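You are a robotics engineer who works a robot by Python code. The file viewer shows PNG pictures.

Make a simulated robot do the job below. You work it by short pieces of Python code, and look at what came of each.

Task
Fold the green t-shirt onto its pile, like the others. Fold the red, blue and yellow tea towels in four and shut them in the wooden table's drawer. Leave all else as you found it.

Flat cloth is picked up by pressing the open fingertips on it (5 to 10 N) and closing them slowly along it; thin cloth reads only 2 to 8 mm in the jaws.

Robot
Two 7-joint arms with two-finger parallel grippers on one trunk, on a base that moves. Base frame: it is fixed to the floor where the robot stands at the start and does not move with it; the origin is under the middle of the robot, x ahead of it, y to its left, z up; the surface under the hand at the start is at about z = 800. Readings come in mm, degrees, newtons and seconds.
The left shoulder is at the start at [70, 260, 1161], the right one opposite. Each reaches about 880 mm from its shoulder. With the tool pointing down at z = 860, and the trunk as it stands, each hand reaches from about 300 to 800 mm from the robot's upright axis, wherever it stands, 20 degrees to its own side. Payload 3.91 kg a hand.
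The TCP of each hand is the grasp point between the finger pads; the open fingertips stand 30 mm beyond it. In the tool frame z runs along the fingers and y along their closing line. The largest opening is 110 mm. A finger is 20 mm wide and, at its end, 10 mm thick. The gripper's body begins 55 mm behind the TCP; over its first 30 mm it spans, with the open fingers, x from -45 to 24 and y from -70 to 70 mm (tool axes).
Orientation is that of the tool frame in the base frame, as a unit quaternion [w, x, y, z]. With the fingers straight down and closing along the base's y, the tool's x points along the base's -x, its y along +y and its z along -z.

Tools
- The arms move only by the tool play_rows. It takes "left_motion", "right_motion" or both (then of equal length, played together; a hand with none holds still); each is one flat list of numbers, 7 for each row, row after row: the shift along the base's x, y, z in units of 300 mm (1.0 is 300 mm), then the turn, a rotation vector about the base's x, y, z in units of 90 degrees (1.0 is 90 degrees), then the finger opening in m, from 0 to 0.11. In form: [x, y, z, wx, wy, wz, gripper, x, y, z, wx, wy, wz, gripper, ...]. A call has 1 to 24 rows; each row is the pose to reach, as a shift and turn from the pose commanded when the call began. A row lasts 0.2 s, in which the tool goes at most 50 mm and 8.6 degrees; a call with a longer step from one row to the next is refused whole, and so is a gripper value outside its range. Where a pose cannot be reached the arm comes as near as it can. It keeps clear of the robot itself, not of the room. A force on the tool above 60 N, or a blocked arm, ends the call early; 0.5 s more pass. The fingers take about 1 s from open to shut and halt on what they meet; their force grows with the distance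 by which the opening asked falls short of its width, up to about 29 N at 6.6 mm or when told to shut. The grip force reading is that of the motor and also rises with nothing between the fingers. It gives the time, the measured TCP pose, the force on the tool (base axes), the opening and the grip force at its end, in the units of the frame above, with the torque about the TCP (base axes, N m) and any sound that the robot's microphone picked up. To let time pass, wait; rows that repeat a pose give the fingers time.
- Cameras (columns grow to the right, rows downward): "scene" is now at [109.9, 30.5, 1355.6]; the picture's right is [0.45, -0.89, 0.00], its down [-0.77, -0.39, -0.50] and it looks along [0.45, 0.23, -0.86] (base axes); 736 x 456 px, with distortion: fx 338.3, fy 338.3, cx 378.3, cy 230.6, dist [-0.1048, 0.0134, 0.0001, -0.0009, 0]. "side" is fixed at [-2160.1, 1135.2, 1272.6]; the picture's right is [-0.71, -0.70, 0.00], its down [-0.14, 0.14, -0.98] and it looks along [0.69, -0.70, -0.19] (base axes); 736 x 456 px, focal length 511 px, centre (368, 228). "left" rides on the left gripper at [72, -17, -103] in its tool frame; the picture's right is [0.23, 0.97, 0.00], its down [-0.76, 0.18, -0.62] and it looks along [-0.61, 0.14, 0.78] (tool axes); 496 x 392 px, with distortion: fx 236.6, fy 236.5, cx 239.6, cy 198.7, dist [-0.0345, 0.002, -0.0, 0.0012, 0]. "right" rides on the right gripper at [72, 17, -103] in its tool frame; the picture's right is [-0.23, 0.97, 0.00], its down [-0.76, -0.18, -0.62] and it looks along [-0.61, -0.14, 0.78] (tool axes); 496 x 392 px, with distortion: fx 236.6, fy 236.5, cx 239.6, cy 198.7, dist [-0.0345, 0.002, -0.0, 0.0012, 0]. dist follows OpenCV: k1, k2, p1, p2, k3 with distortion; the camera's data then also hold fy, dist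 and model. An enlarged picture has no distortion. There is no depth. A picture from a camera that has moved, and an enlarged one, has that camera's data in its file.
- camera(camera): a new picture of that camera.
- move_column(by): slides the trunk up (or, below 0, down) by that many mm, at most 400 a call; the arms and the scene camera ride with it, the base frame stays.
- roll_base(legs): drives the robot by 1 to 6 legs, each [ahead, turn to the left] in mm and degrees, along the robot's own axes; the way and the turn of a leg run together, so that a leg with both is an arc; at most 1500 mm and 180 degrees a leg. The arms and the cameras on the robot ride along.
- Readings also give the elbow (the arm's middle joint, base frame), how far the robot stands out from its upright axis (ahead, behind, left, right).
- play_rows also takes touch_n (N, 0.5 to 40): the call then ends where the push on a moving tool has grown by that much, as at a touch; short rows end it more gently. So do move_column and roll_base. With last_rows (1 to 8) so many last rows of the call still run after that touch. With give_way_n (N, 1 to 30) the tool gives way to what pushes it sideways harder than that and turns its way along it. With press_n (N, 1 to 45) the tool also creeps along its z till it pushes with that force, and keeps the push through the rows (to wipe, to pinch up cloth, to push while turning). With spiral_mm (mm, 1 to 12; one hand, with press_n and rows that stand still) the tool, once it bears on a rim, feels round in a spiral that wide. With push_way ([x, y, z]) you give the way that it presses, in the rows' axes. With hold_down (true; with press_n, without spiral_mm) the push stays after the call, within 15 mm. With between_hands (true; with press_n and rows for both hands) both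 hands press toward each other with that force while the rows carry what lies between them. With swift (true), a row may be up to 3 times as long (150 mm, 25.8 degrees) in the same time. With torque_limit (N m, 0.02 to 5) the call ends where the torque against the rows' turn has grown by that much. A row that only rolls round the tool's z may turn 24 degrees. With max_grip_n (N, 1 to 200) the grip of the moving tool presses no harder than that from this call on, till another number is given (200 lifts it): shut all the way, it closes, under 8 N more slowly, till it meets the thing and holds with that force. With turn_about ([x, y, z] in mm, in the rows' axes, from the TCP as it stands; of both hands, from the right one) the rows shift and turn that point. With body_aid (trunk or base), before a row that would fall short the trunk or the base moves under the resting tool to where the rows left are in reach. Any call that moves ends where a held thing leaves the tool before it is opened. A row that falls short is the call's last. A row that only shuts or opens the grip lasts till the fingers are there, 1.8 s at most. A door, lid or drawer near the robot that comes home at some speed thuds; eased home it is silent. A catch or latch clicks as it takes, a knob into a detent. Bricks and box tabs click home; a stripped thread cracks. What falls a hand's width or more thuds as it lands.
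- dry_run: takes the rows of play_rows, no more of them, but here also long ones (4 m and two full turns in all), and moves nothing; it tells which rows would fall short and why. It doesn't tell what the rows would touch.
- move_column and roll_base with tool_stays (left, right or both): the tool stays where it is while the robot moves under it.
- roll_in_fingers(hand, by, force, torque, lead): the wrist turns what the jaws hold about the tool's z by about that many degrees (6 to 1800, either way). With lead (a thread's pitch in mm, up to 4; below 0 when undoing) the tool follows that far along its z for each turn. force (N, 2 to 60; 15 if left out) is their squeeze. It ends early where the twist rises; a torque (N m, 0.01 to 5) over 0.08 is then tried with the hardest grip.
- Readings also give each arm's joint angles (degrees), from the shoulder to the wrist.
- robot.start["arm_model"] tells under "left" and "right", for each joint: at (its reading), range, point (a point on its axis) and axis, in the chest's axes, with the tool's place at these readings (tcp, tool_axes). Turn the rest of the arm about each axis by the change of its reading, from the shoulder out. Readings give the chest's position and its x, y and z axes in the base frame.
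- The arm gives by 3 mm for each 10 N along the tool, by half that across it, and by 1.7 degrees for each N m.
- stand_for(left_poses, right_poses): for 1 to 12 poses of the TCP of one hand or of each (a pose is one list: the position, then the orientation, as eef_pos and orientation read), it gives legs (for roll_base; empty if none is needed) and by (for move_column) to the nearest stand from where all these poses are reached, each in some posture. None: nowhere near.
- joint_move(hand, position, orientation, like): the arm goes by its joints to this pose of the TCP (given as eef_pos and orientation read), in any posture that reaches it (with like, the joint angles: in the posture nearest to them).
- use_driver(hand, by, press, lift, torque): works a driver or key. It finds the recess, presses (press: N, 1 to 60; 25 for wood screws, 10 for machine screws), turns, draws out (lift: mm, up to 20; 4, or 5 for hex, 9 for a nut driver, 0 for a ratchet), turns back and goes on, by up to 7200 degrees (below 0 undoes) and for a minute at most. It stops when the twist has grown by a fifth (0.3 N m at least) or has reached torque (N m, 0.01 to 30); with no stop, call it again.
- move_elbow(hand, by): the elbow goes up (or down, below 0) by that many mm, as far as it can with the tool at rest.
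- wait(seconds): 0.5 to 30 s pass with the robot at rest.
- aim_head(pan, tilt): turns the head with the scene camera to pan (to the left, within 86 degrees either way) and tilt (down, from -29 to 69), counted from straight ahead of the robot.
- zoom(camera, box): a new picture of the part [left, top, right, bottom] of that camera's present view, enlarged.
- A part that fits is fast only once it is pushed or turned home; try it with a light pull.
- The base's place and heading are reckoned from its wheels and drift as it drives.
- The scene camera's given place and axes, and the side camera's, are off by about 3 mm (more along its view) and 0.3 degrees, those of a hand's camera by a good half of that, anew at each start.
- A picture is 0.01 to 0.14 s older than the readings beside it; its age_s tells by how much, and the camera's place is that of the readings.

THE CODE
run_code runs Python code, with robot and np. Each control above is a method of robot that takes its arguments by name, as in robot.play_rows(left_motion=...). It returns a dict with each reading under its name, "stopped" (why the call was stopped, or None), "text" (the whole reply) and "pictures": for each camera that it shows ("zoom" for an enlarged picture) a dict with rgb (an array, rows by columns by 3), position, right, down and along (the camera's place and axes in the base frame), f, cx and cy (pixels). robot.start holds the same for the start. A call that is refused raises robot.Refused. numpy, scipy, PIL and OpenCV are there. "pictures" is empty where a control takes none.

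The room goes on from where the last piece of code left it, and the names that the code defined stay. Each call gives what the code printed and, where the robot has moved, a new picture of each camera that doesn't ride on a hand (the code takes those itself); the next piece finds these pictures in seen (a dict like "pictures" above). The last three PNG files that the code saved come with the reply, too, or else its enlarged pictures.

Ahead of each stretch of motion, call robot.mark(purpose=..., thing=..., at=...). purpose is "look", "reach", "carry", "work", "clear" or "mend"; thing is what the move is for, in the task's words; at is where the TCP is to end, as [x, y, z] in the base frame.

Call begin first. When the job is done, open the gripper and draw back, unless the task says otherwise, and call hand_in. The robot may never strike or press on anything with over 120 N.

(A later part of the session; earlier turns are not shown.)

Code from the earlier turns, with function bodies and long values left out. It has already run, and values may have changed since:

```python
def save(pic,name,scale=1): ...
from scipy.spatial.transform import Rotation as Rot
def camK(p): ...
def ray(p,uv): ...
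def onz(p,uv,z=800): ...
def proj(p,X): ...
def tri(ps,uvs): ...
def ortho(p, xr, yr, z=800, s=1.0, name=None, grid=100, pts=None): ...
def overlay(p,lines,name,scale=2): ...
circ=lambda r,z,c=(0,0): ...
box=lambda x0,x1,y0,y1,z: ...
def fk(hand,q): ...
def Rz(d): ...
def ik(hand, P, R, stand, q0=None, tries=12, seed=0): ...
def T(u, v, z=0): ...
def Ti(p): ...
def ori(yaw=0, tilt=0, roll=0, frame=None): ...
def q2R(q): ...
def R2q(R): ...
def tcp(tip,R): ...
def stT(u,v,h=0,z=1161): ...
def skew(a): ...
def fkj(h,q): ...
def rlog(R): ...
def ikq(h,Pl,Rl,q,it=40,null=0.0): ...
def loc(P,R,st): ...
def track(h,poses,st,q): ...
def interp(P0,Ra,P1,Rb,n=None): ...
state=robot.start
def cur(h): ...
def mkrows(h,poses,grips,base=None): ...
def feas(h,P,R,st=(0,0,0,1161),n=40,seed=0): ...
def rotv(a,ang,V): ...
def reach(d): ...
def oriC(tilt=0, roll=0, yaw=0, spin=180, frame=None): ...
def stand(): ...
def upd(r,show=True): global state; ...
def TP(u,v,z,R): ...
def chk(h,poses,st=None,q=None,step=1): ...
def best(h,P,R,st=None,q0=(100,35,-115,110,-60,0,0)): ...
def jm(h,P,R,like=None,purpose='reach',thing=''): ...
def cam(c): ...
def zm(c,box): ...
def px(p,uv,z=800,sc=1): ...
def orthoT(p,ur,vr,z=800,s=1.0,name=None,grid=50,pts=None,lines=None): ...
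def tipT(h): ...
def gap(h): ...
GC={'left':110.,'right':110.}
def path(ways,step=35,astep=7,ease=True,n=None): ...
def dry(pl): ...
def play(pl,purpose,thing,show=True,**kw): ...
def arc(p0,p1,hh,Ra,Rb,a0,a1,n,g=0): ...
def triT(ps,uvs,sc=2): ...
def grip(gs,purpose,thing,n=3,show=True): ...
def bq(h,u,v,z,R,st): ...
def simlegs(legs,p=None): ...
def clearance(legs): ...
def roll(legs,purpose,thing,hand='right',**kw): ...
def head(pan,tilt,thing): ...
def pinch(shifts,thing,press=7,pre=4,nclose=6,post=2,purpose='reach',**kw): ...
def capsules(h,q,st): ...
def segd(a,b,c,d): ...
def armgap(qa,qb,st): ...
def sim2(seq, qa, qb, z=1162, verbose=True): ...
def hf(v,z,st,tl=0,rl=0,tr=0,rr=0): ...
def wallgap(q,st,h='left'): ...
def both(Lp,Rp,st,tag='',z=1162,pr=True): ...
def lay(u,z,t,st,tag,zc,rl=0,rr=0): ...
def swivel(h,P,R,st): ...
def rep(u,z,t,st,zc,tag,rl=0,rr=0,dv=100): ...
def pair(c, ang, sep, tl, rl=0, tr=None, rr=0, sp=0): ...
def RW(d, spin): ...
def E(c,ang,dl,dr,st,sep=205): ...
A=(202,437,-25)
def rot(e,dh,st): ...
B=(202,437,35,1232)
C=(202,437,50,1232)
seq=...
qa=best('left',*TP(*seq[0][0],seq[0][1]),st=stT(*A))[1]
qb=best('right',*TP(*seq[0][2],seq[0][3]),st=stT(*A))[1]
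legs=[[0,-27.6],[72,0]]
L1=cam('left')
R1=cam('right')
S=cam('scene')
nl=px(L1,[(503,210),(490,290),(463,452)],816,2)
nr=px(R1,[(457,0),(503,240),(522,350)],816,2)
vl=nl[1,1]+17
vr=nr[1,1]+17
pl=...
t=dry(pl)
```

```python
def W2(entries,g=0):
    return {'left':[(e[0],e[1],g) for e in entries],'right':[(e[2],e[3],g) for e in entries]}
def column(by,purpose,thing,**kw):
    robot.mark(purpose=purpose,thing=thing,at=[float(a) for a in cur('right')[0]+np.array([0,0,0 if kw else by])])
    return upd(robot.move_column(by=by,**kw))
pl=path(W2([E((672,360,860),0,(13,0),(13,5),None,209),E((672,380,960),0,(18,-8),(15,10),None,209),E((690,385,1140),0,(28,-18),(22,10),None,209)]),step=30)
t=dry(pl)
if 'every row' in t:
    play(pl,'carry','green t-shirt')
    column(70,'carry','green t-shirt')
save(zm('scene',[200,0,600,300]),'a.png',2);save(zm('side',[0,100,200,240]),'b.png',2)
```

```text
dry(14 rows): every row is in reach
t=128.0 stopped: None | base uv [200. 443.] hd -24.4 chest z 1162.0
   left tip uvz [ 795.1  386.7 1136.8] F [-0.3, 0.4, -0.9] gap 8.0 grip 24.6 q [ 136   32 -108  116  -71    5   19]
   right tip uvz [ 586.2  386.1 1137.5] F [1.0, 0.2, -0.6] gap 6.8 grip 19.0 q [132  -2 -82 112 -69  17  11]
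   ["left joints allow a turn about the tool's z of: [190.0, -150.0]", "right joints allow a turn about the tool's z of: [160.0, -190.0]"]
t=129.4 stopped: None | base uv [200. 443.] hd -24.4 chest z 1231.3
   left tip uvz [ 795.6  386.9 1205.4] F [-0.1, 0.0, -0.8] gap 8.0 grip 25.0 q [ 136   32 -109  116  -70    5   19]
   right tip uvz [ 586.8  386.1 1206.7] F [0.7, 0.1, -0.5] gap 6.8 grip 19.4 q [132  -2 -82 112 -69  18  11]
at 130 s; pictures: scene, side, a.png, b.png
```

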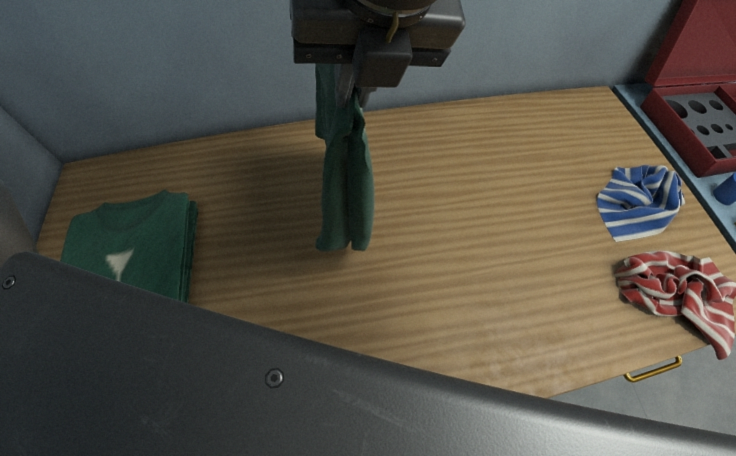

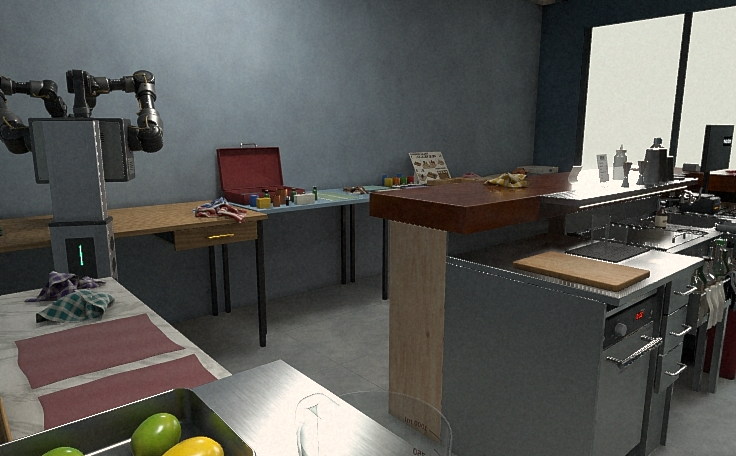

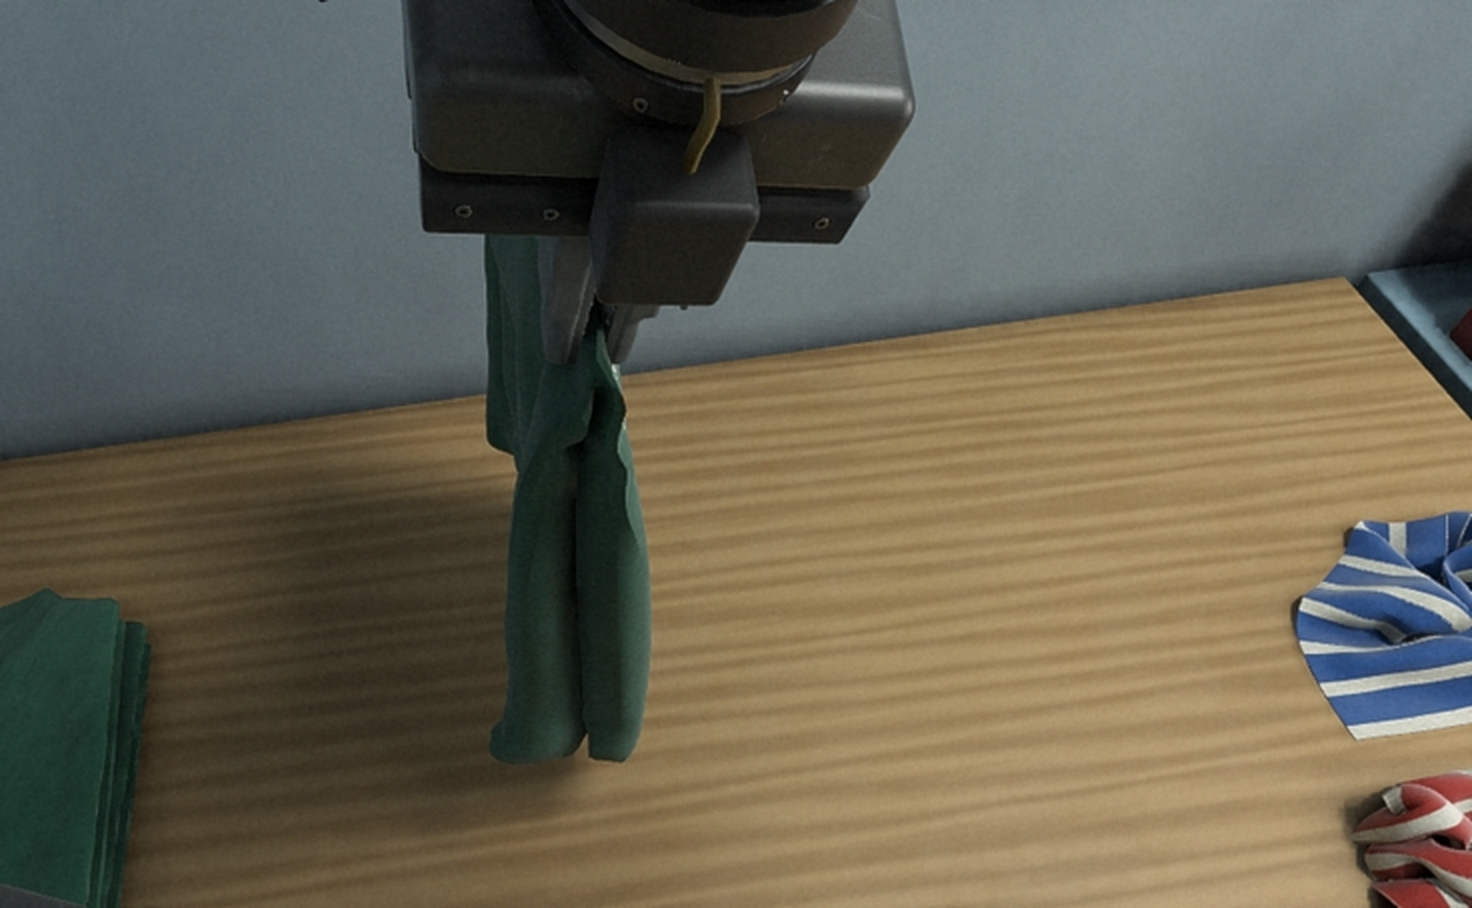

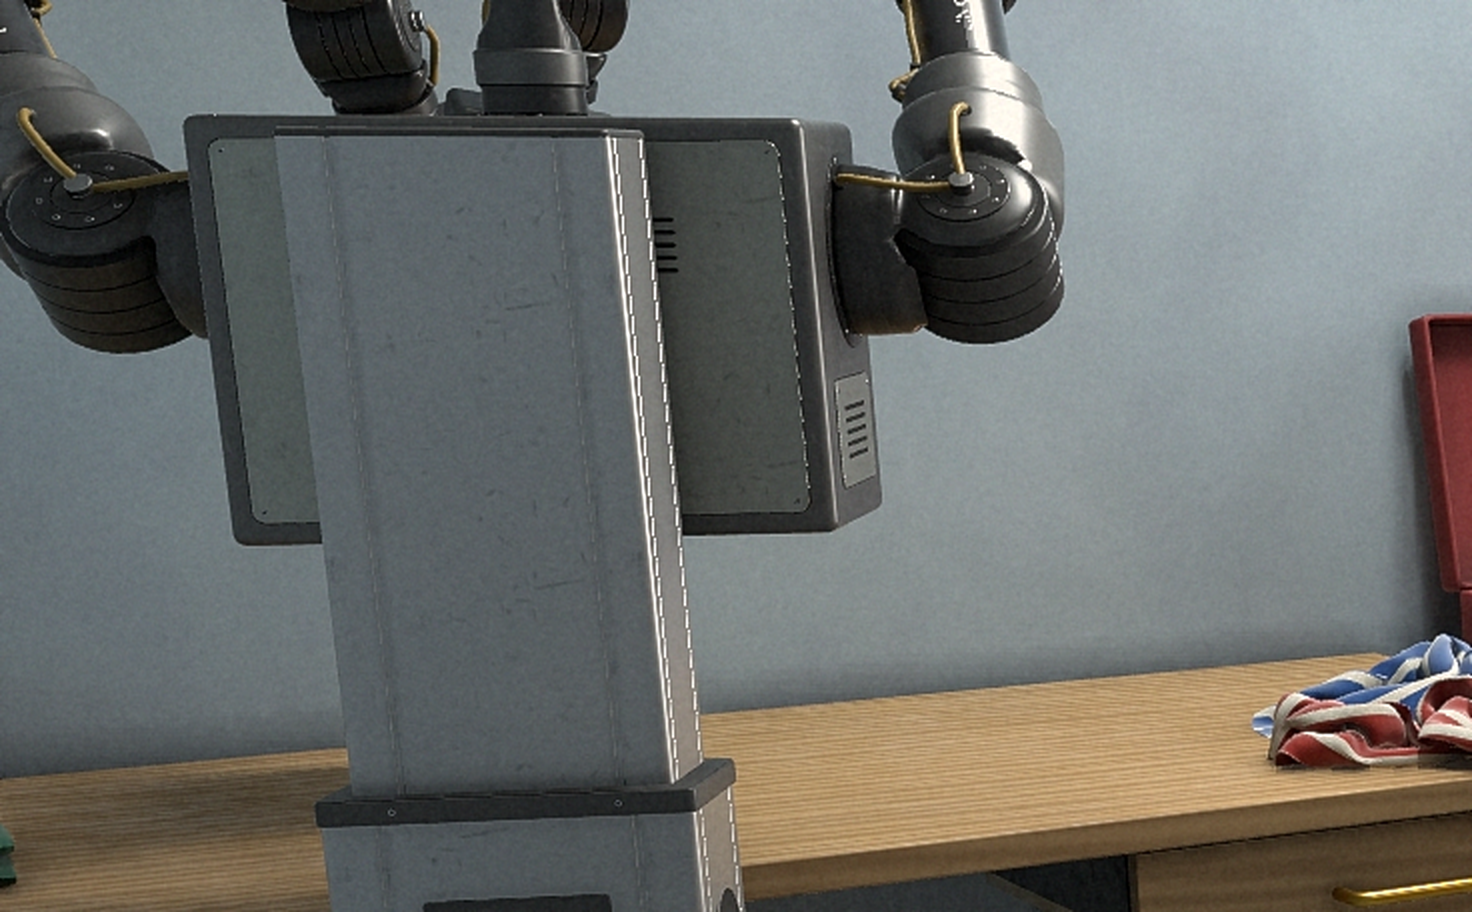

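```python
legs=[[0,59.4]];clearance(legs)
roll(legs,'carry','green t-shirt')
print(Ti(state['left_elbow']))
S=cam('scene');orthoT(S,(400,1050),(600,1150),843,1.6,'a.png');save(zm('side',[0,100,200,240]),'b.png',2)
```

```text
end [200.4 443.4  35. ] column (array([ -1., 258.]), array([221., 612.])) arms (array([207., 102.]), array([784., 977.]))
t=133.7 stopped: None | base uv [202. 439.] hd 33.2 chest z 1231.2
   left tip uvz [ 563.9  914.2 1206.7] F [-0.4, -0.2, -0.9] gap 8.0 grip 24.0 q [ 136   32 -109  116  -70    6   19]
   right tip uvz [ 452.6  737.  1207.5] F [0.2, 0.7, -0.5] gap 6.8 grip 18.1 q [132  -2 -82 112 -69  18  11]
[ 220.26639899  976.33381252 1466.        ]
at 134 s; pictures: scene, side, a.png, b.png
```

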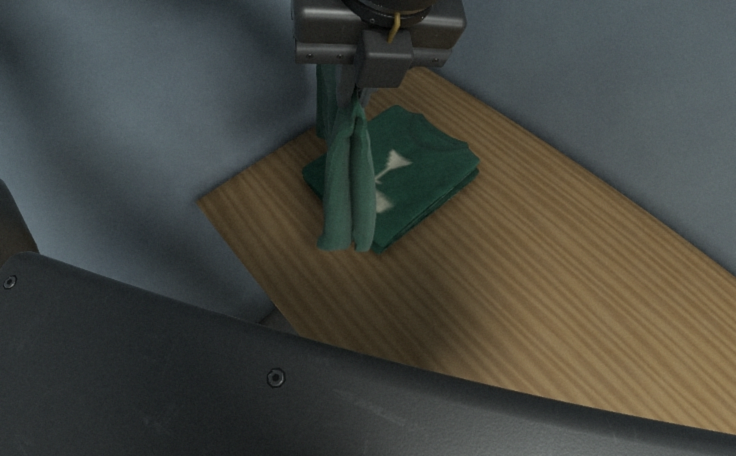

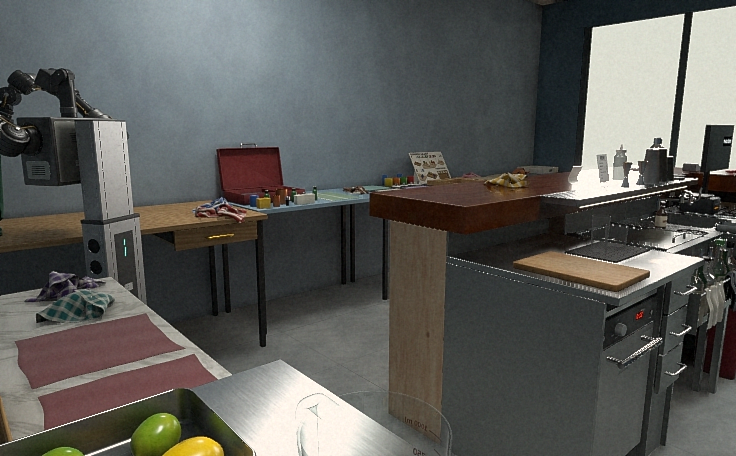

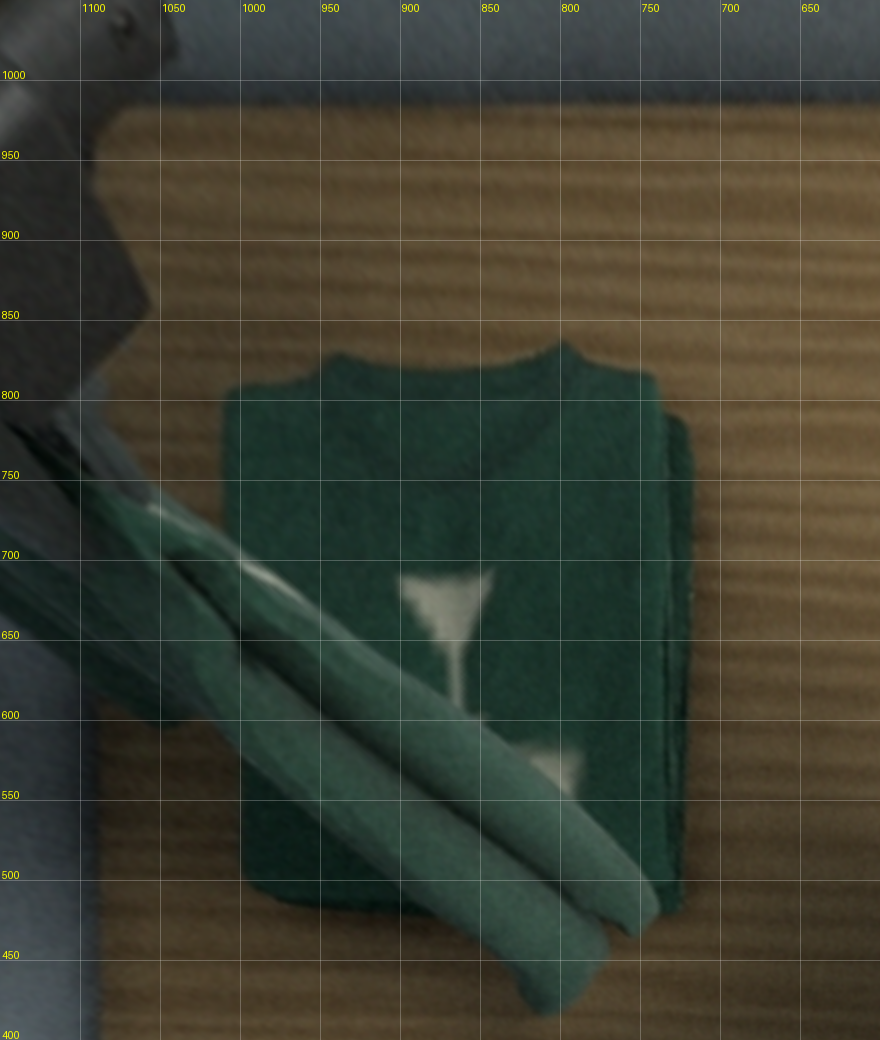

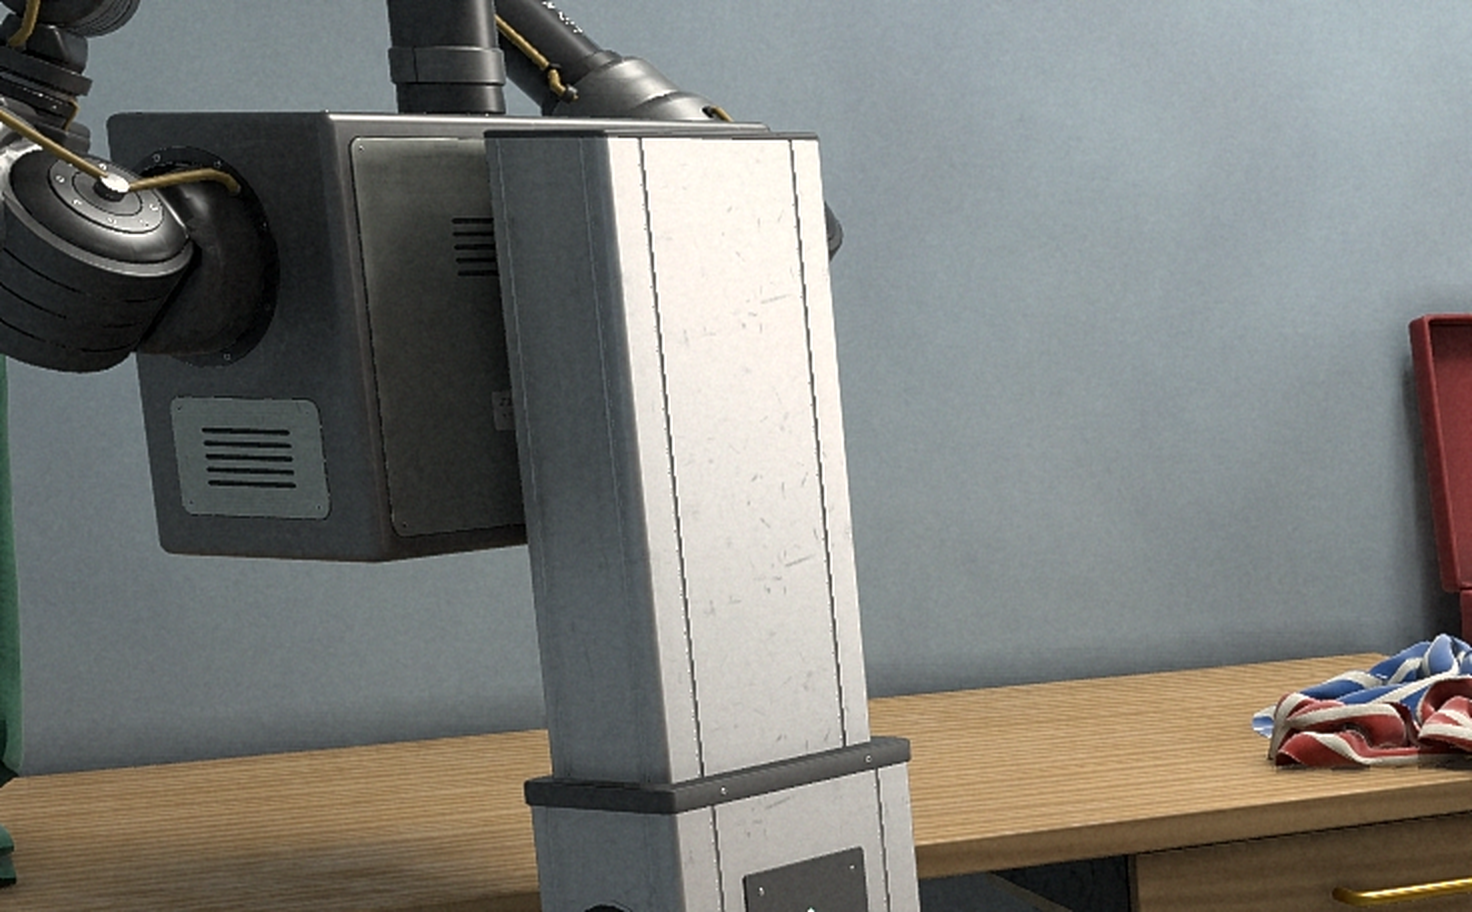

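```python
pl=path(W2([E((720,862,1212),80,(35,10),(30,22),None,209),E((870,871,1205),90,(44,15),(44,15),None,209),E((878,871,1180),90,(45,15),(45,15),None,209)]),step=32)
t=dry(pl)
if 'every row' in t: play(pl,'carry','green t-shirt')
print(Ti(state['left_elbow']),wallgap(state['left_joint angles'],stand()))
save(zm('scene',[250,0,600,260]),'a.png',2);save(zm('side',[0,100,200,240]),'b.png',2)
```

```text
dry(16 rows): every row is in reach
t=140.0 stopped: None | base uv [202. 439.] hd 33.1 chest z 1230.5
   left tip uvz [ 878.1  975.8 1179.9] F [-0.2, 0.9, -0.9] gap 8.0 grip 24.2 q [ 109   -2 -114   33  -48   10   13]
   right tip uvz [ 878.4  766.3 1179.9] F [-0.3, 0.5, -0.5] gap 6.4 grip 17.9 q [ 125   -2 -125   72  -64   -4  -74]
   ["left joints allow a turn about the tool's z of: [210.0, -340.0]", "right joints allow a turn about the tool's z of: [260.0, -110.0]"]
[ 440.24300818  860.70383626 1344.        ] 90
at 141 s; pictures: scene, side, a.png, b.png
```

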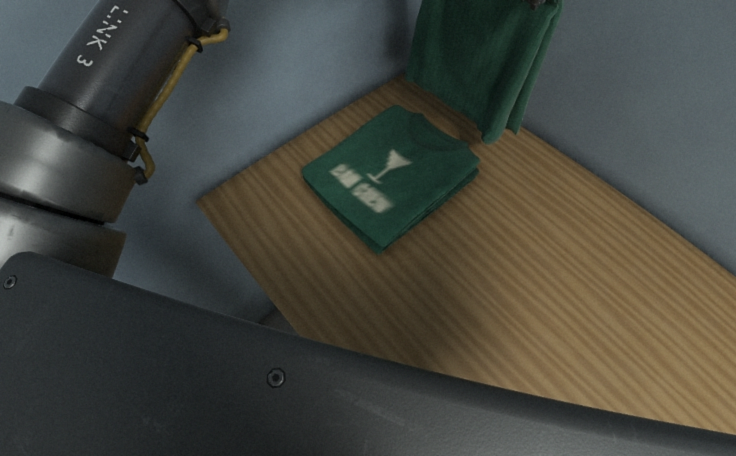

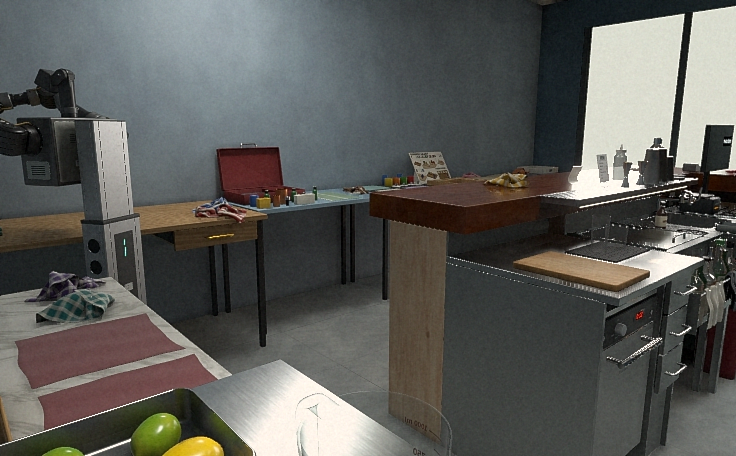

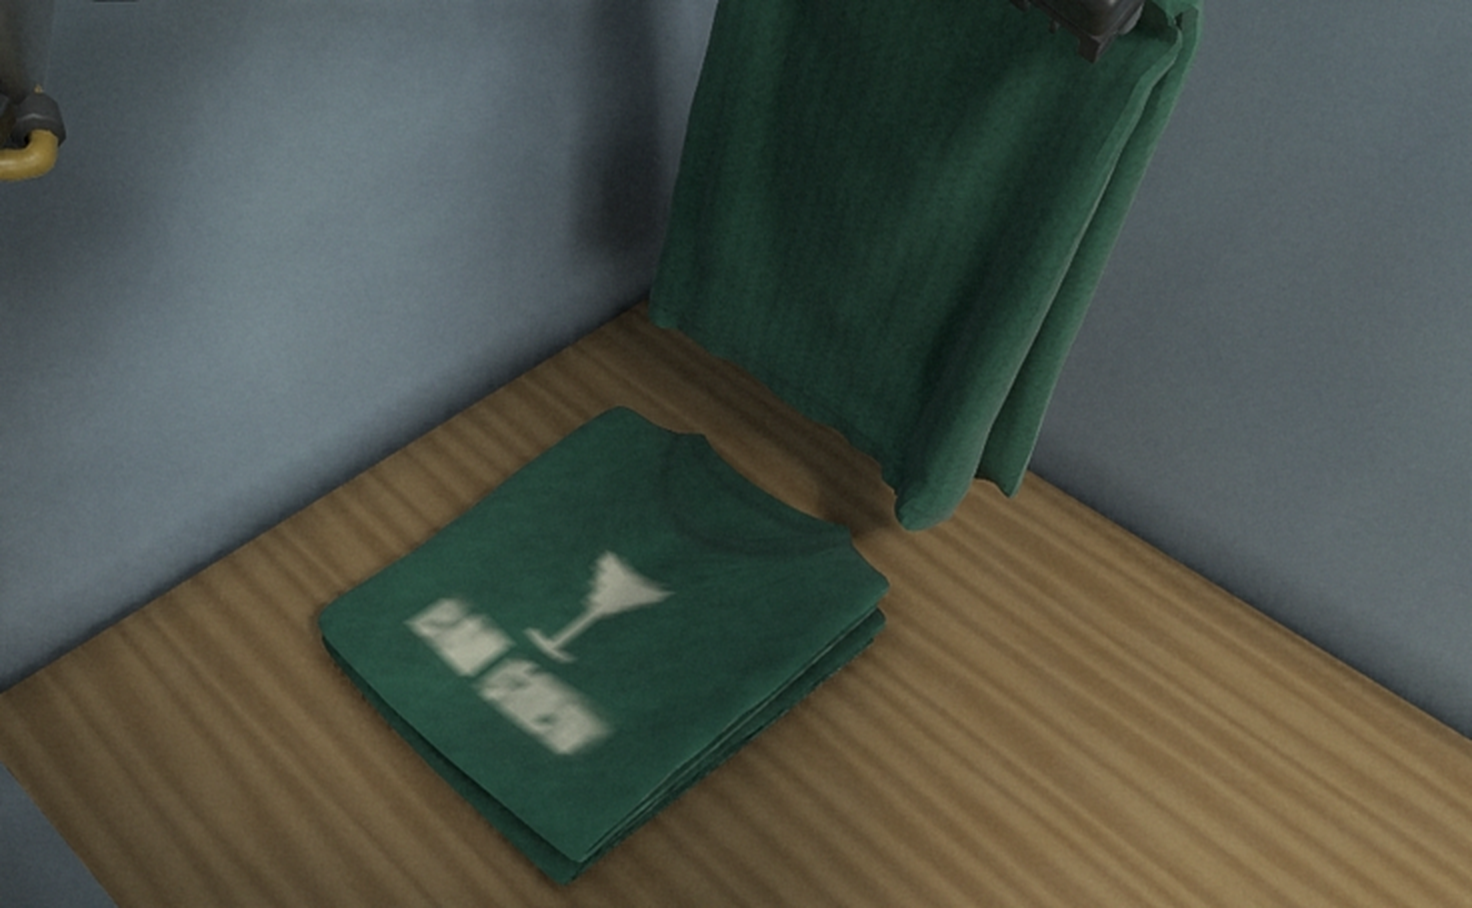

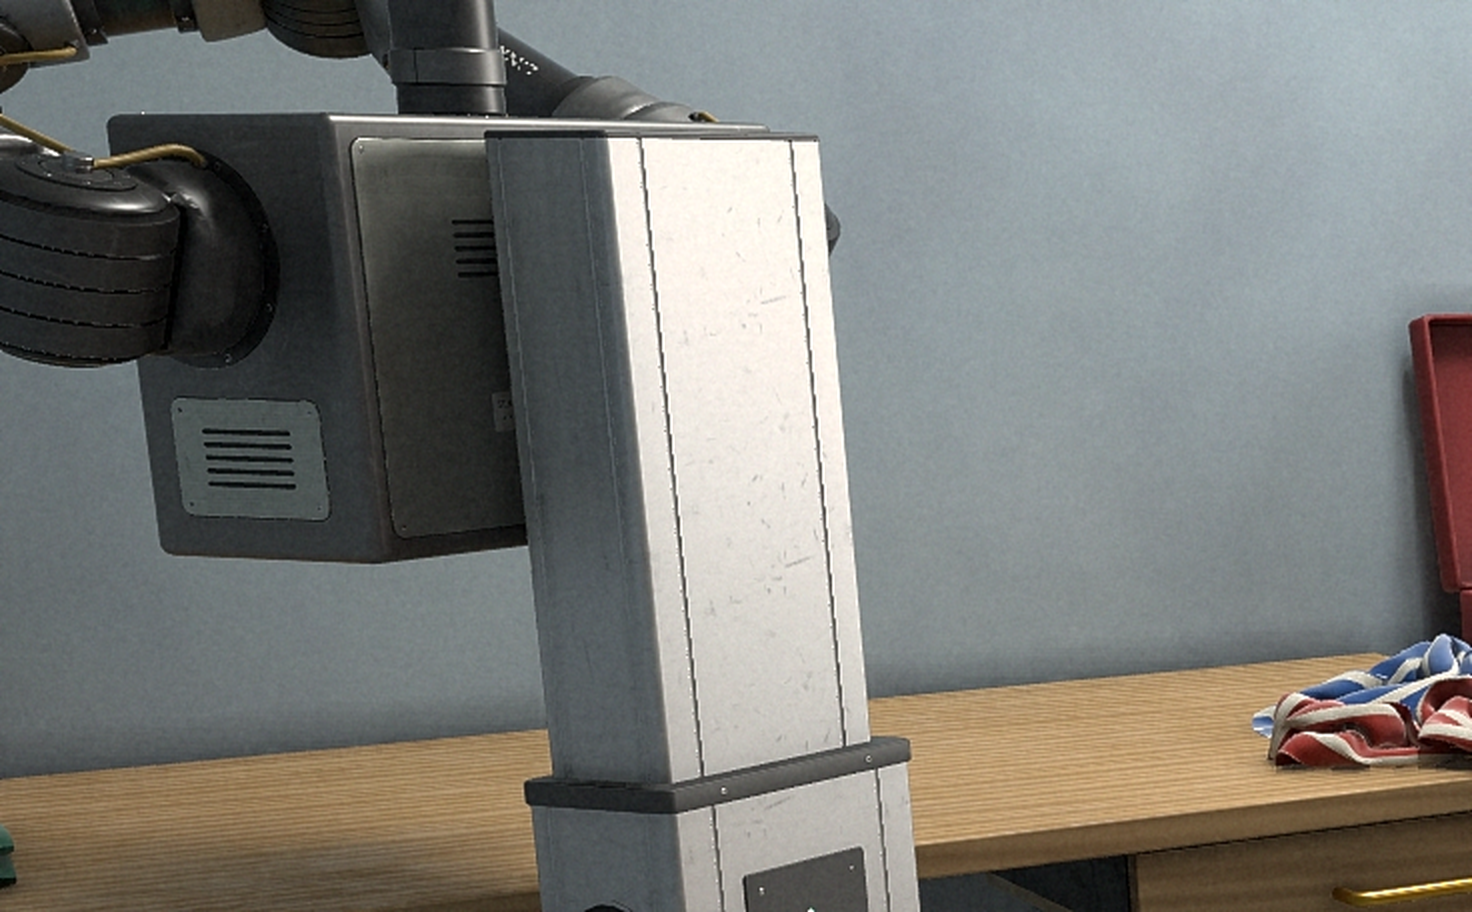

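```python
Z=zm('scene',[250,0,600,260])
def onv(p,uv,v,sc=2):
    c,d=ray(p,(np.array(uv,float)+.5)/sc-.5);c=Ti(c);d=Ti(d[0]);return np.round(c+d*(v-c[1])/d[1])
for vv in (740,755): print(onv(Z,(912,528),vv),onv(Z,(1010,497),vv))
for vv in (985,1000): print(onv(Z,(655,322),vv))
print(onv(Z,(760,385),871))
```

```text
[815. 740. 898.] [972. 740. 824.]
[851. 755. 863.] [1018.  755.  784.]
[816. 985. 925.]
[ 833. 1000.  909.]
[798. 871. 945.]
at 141 s; pictures: 193_zoom.png
```

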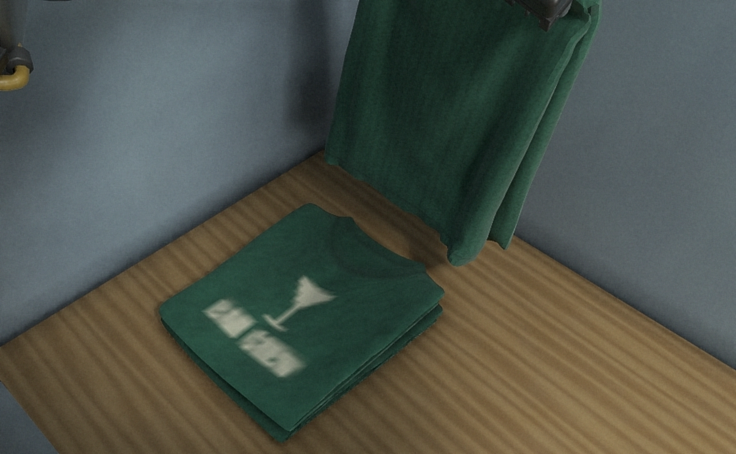

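```python
pl=path(W2([E((874,871,1140),90,(45,15),(45,15),None,209),E((825,871,1126),90,(43,12),(43,15),None,209),E((765,871,1082),90,(40,8),(40,15),None,209),E((705,871,1025),90,(38,5),(38,15),None,209)]),step=20)
t=dry(pl)
if 'every row' in t: play(pl,'carry','green t-shirt')
print(Ti(state['left_elbow']),wallgap(state['left_joint angles'],stand()))
save(zm('scene',[250,0,600,260]),'a.png',2)
```

```text
dry(15 rows): every row is in reach
t=144.9 stopped: None | base uv [202. 439.] hd 33.1 chest z 1231.1
   left tip uvz [ 705.   975.  1025.5] F [0.1, 0.1, -0.4] gap 8.0 grip 23.6 q [ 105   31 -111   90  -45   -9   26]
   right tip uvz [ 705.3  766.3 1024.8] F [-0.3, 0.5, 0.0] gap 6.4 grip 17.9 q [ 115  -11 -119   95  -73  -14  -41]
   ["left joints allow a turn about the tool's z of: [210.0, -160.0]", "right joints allow a turn about the tool's z of: [210.0, -120.0]"]
[ 303.64389171 1018.44311919 1306.        ] 61
at 145 s; pictures: scene, side, a.png
```

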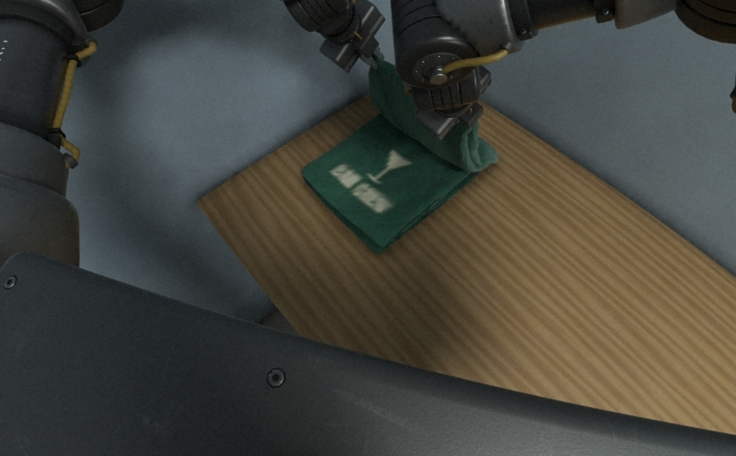

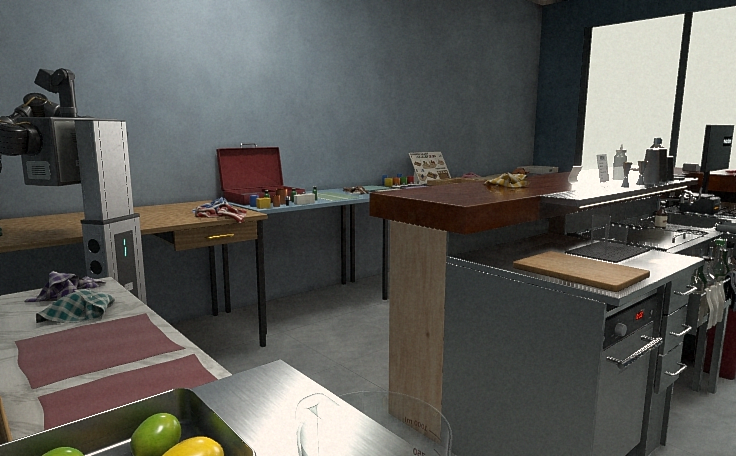

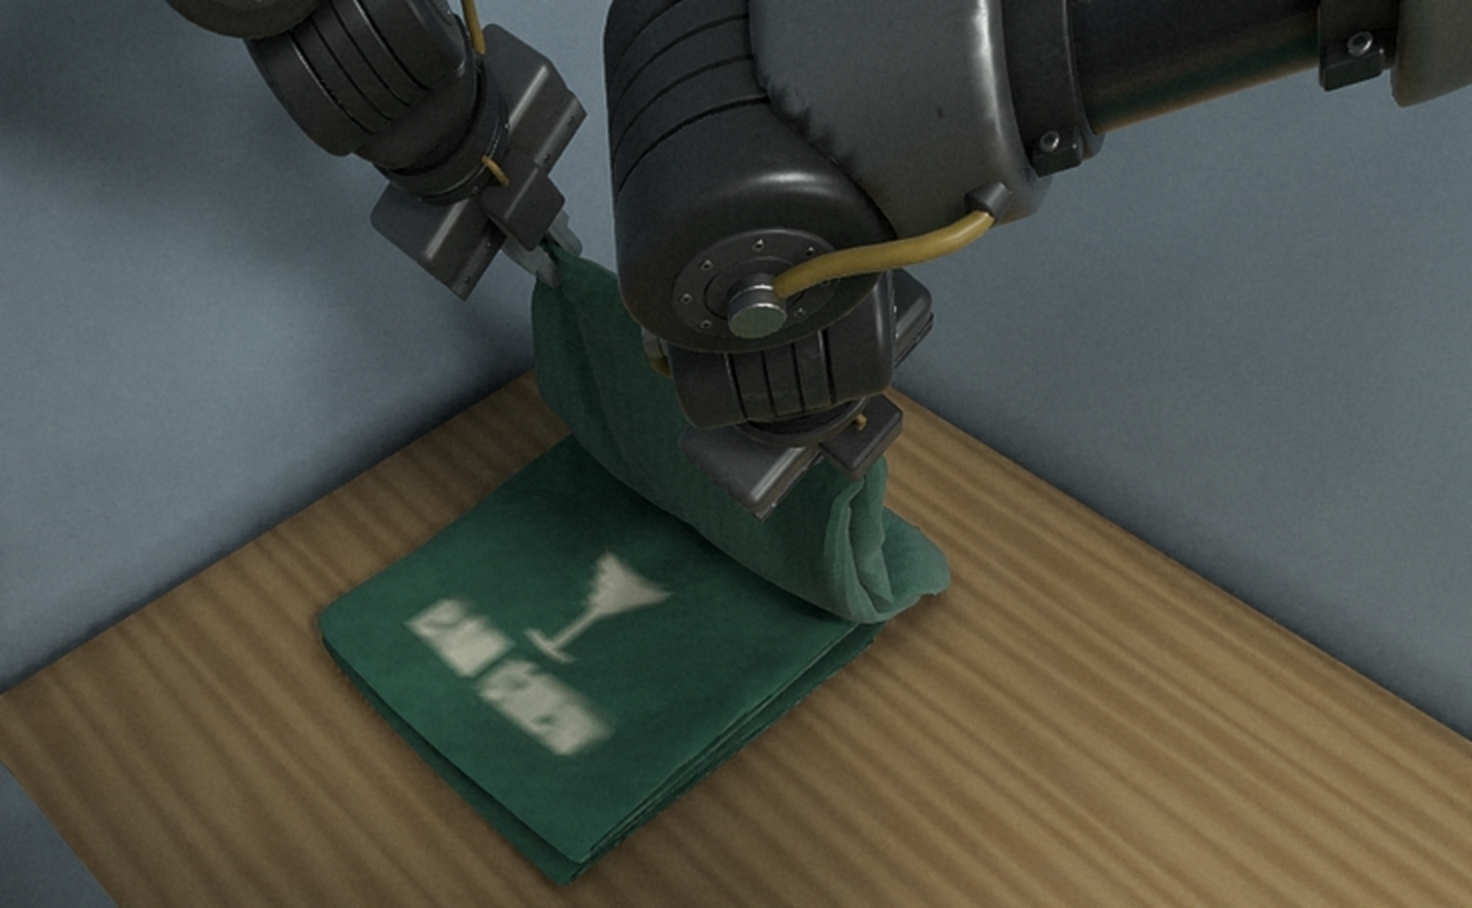

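```python
r=roll([[-35,16]],'carry','green t-shirt',tool_stays='both')
print(Ti(state['left_elbow']),wallgap(state['left_joint angles'],stand()))
ent=[E((615,871,958),90,(36,2),(36,13),None,209),E((545,871,900),90,(35,0),(35,10),None,209)]
pl=path(W2(ent),step=22)
o=track('left',pl['left'][0],stand(),state['left_joint angles']);print([wallgap(a[1],stand()) for a in o], [wallgap(q,stand()) for q in swivel('left',*pl['left'][0][-1],stand())])
t=dry(pl)
```

```text
t=148.3 stopped: None | base uv [172. 421.] hd 48.8 chest z 1231.6
   left tip uvz [ 709.1  970.9 1025.4] F [-0.1, 0.2, -0.2] gap 8.0 grip 23.4 q [ 100    0 -111   51  -41   10   14]
   right tip uvz [ 707.7  762.4 1024.7] F [-0.3, 0.5, -0.2] gap 6.4 grip 18.3 q [ 117    5 -126  107  -76  -16  -32]
[ 295.6521449   902.15841692 1285.        ] 66
[69, 68, 65, 63, 61, 60, 59, 58, 57, 56, 55, 54] [54, 54, 54, 54, 54, 54, 54, 54, 54, 54, 54, 54, 54, 54, 54, 54, 54, 54, 54, 54, 54, 54, 54, 54, 54, 54, 54, 54, 54, 54, 54, 54]
dry(12 rows): every row is in reach
at 148 s; pictures: scene, side
```

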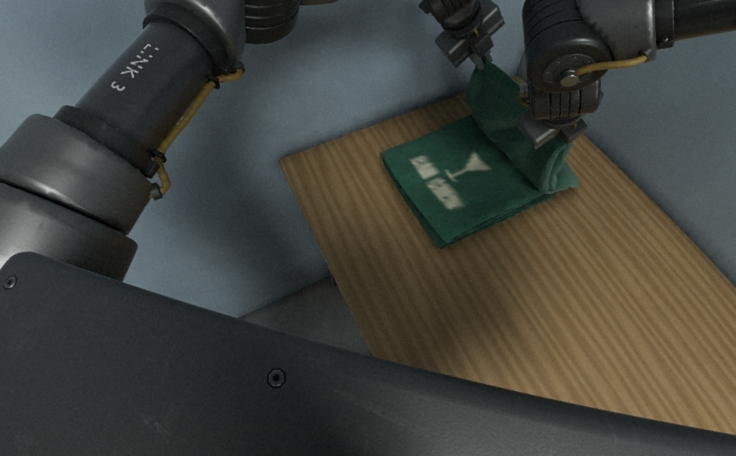

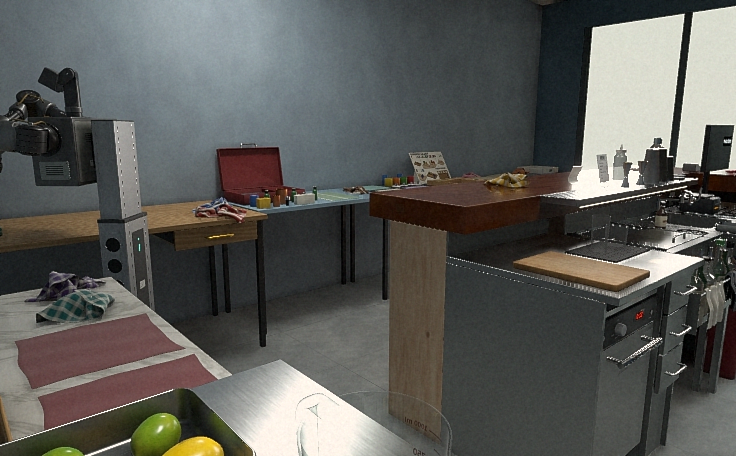

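```python
Sb=cam('scene');orthoT(Sb,(400,950),(650,1100),843,2,'b.png')
play(pl,'carry','green t-shirt')
S=cam('scene');orthoT(S,(400,950),(650,1100),865,2,'a.png');save(zm('scene',[330,60,640,280]),'c.png',2)
```

```text
t=151.4 stopped: None | base uv [172. 421.] hd 48.8 chest z 1232.7
   left tip uvz [546.  975.3 900. ] F [0.2, -0.1, -0.6] gap 8.0 grip 23.6 q [  92   25 -113   87  -34   -5   12]
   right tip uvz [545.3 766.1 899.5] F [0.0, 0.6, 0.0] gap 6.4 grip 18.1 q [ 104  -19 -128  102  -78  -12  -10]
   ["left joints allow a turn about the tool's z of: [200.0, -180.0]", "right joints allow a turn about the tool's z of: [180.0, -80.0]"]
at 152 s; pictures: scene, side, b.png, a.png, c.png
```

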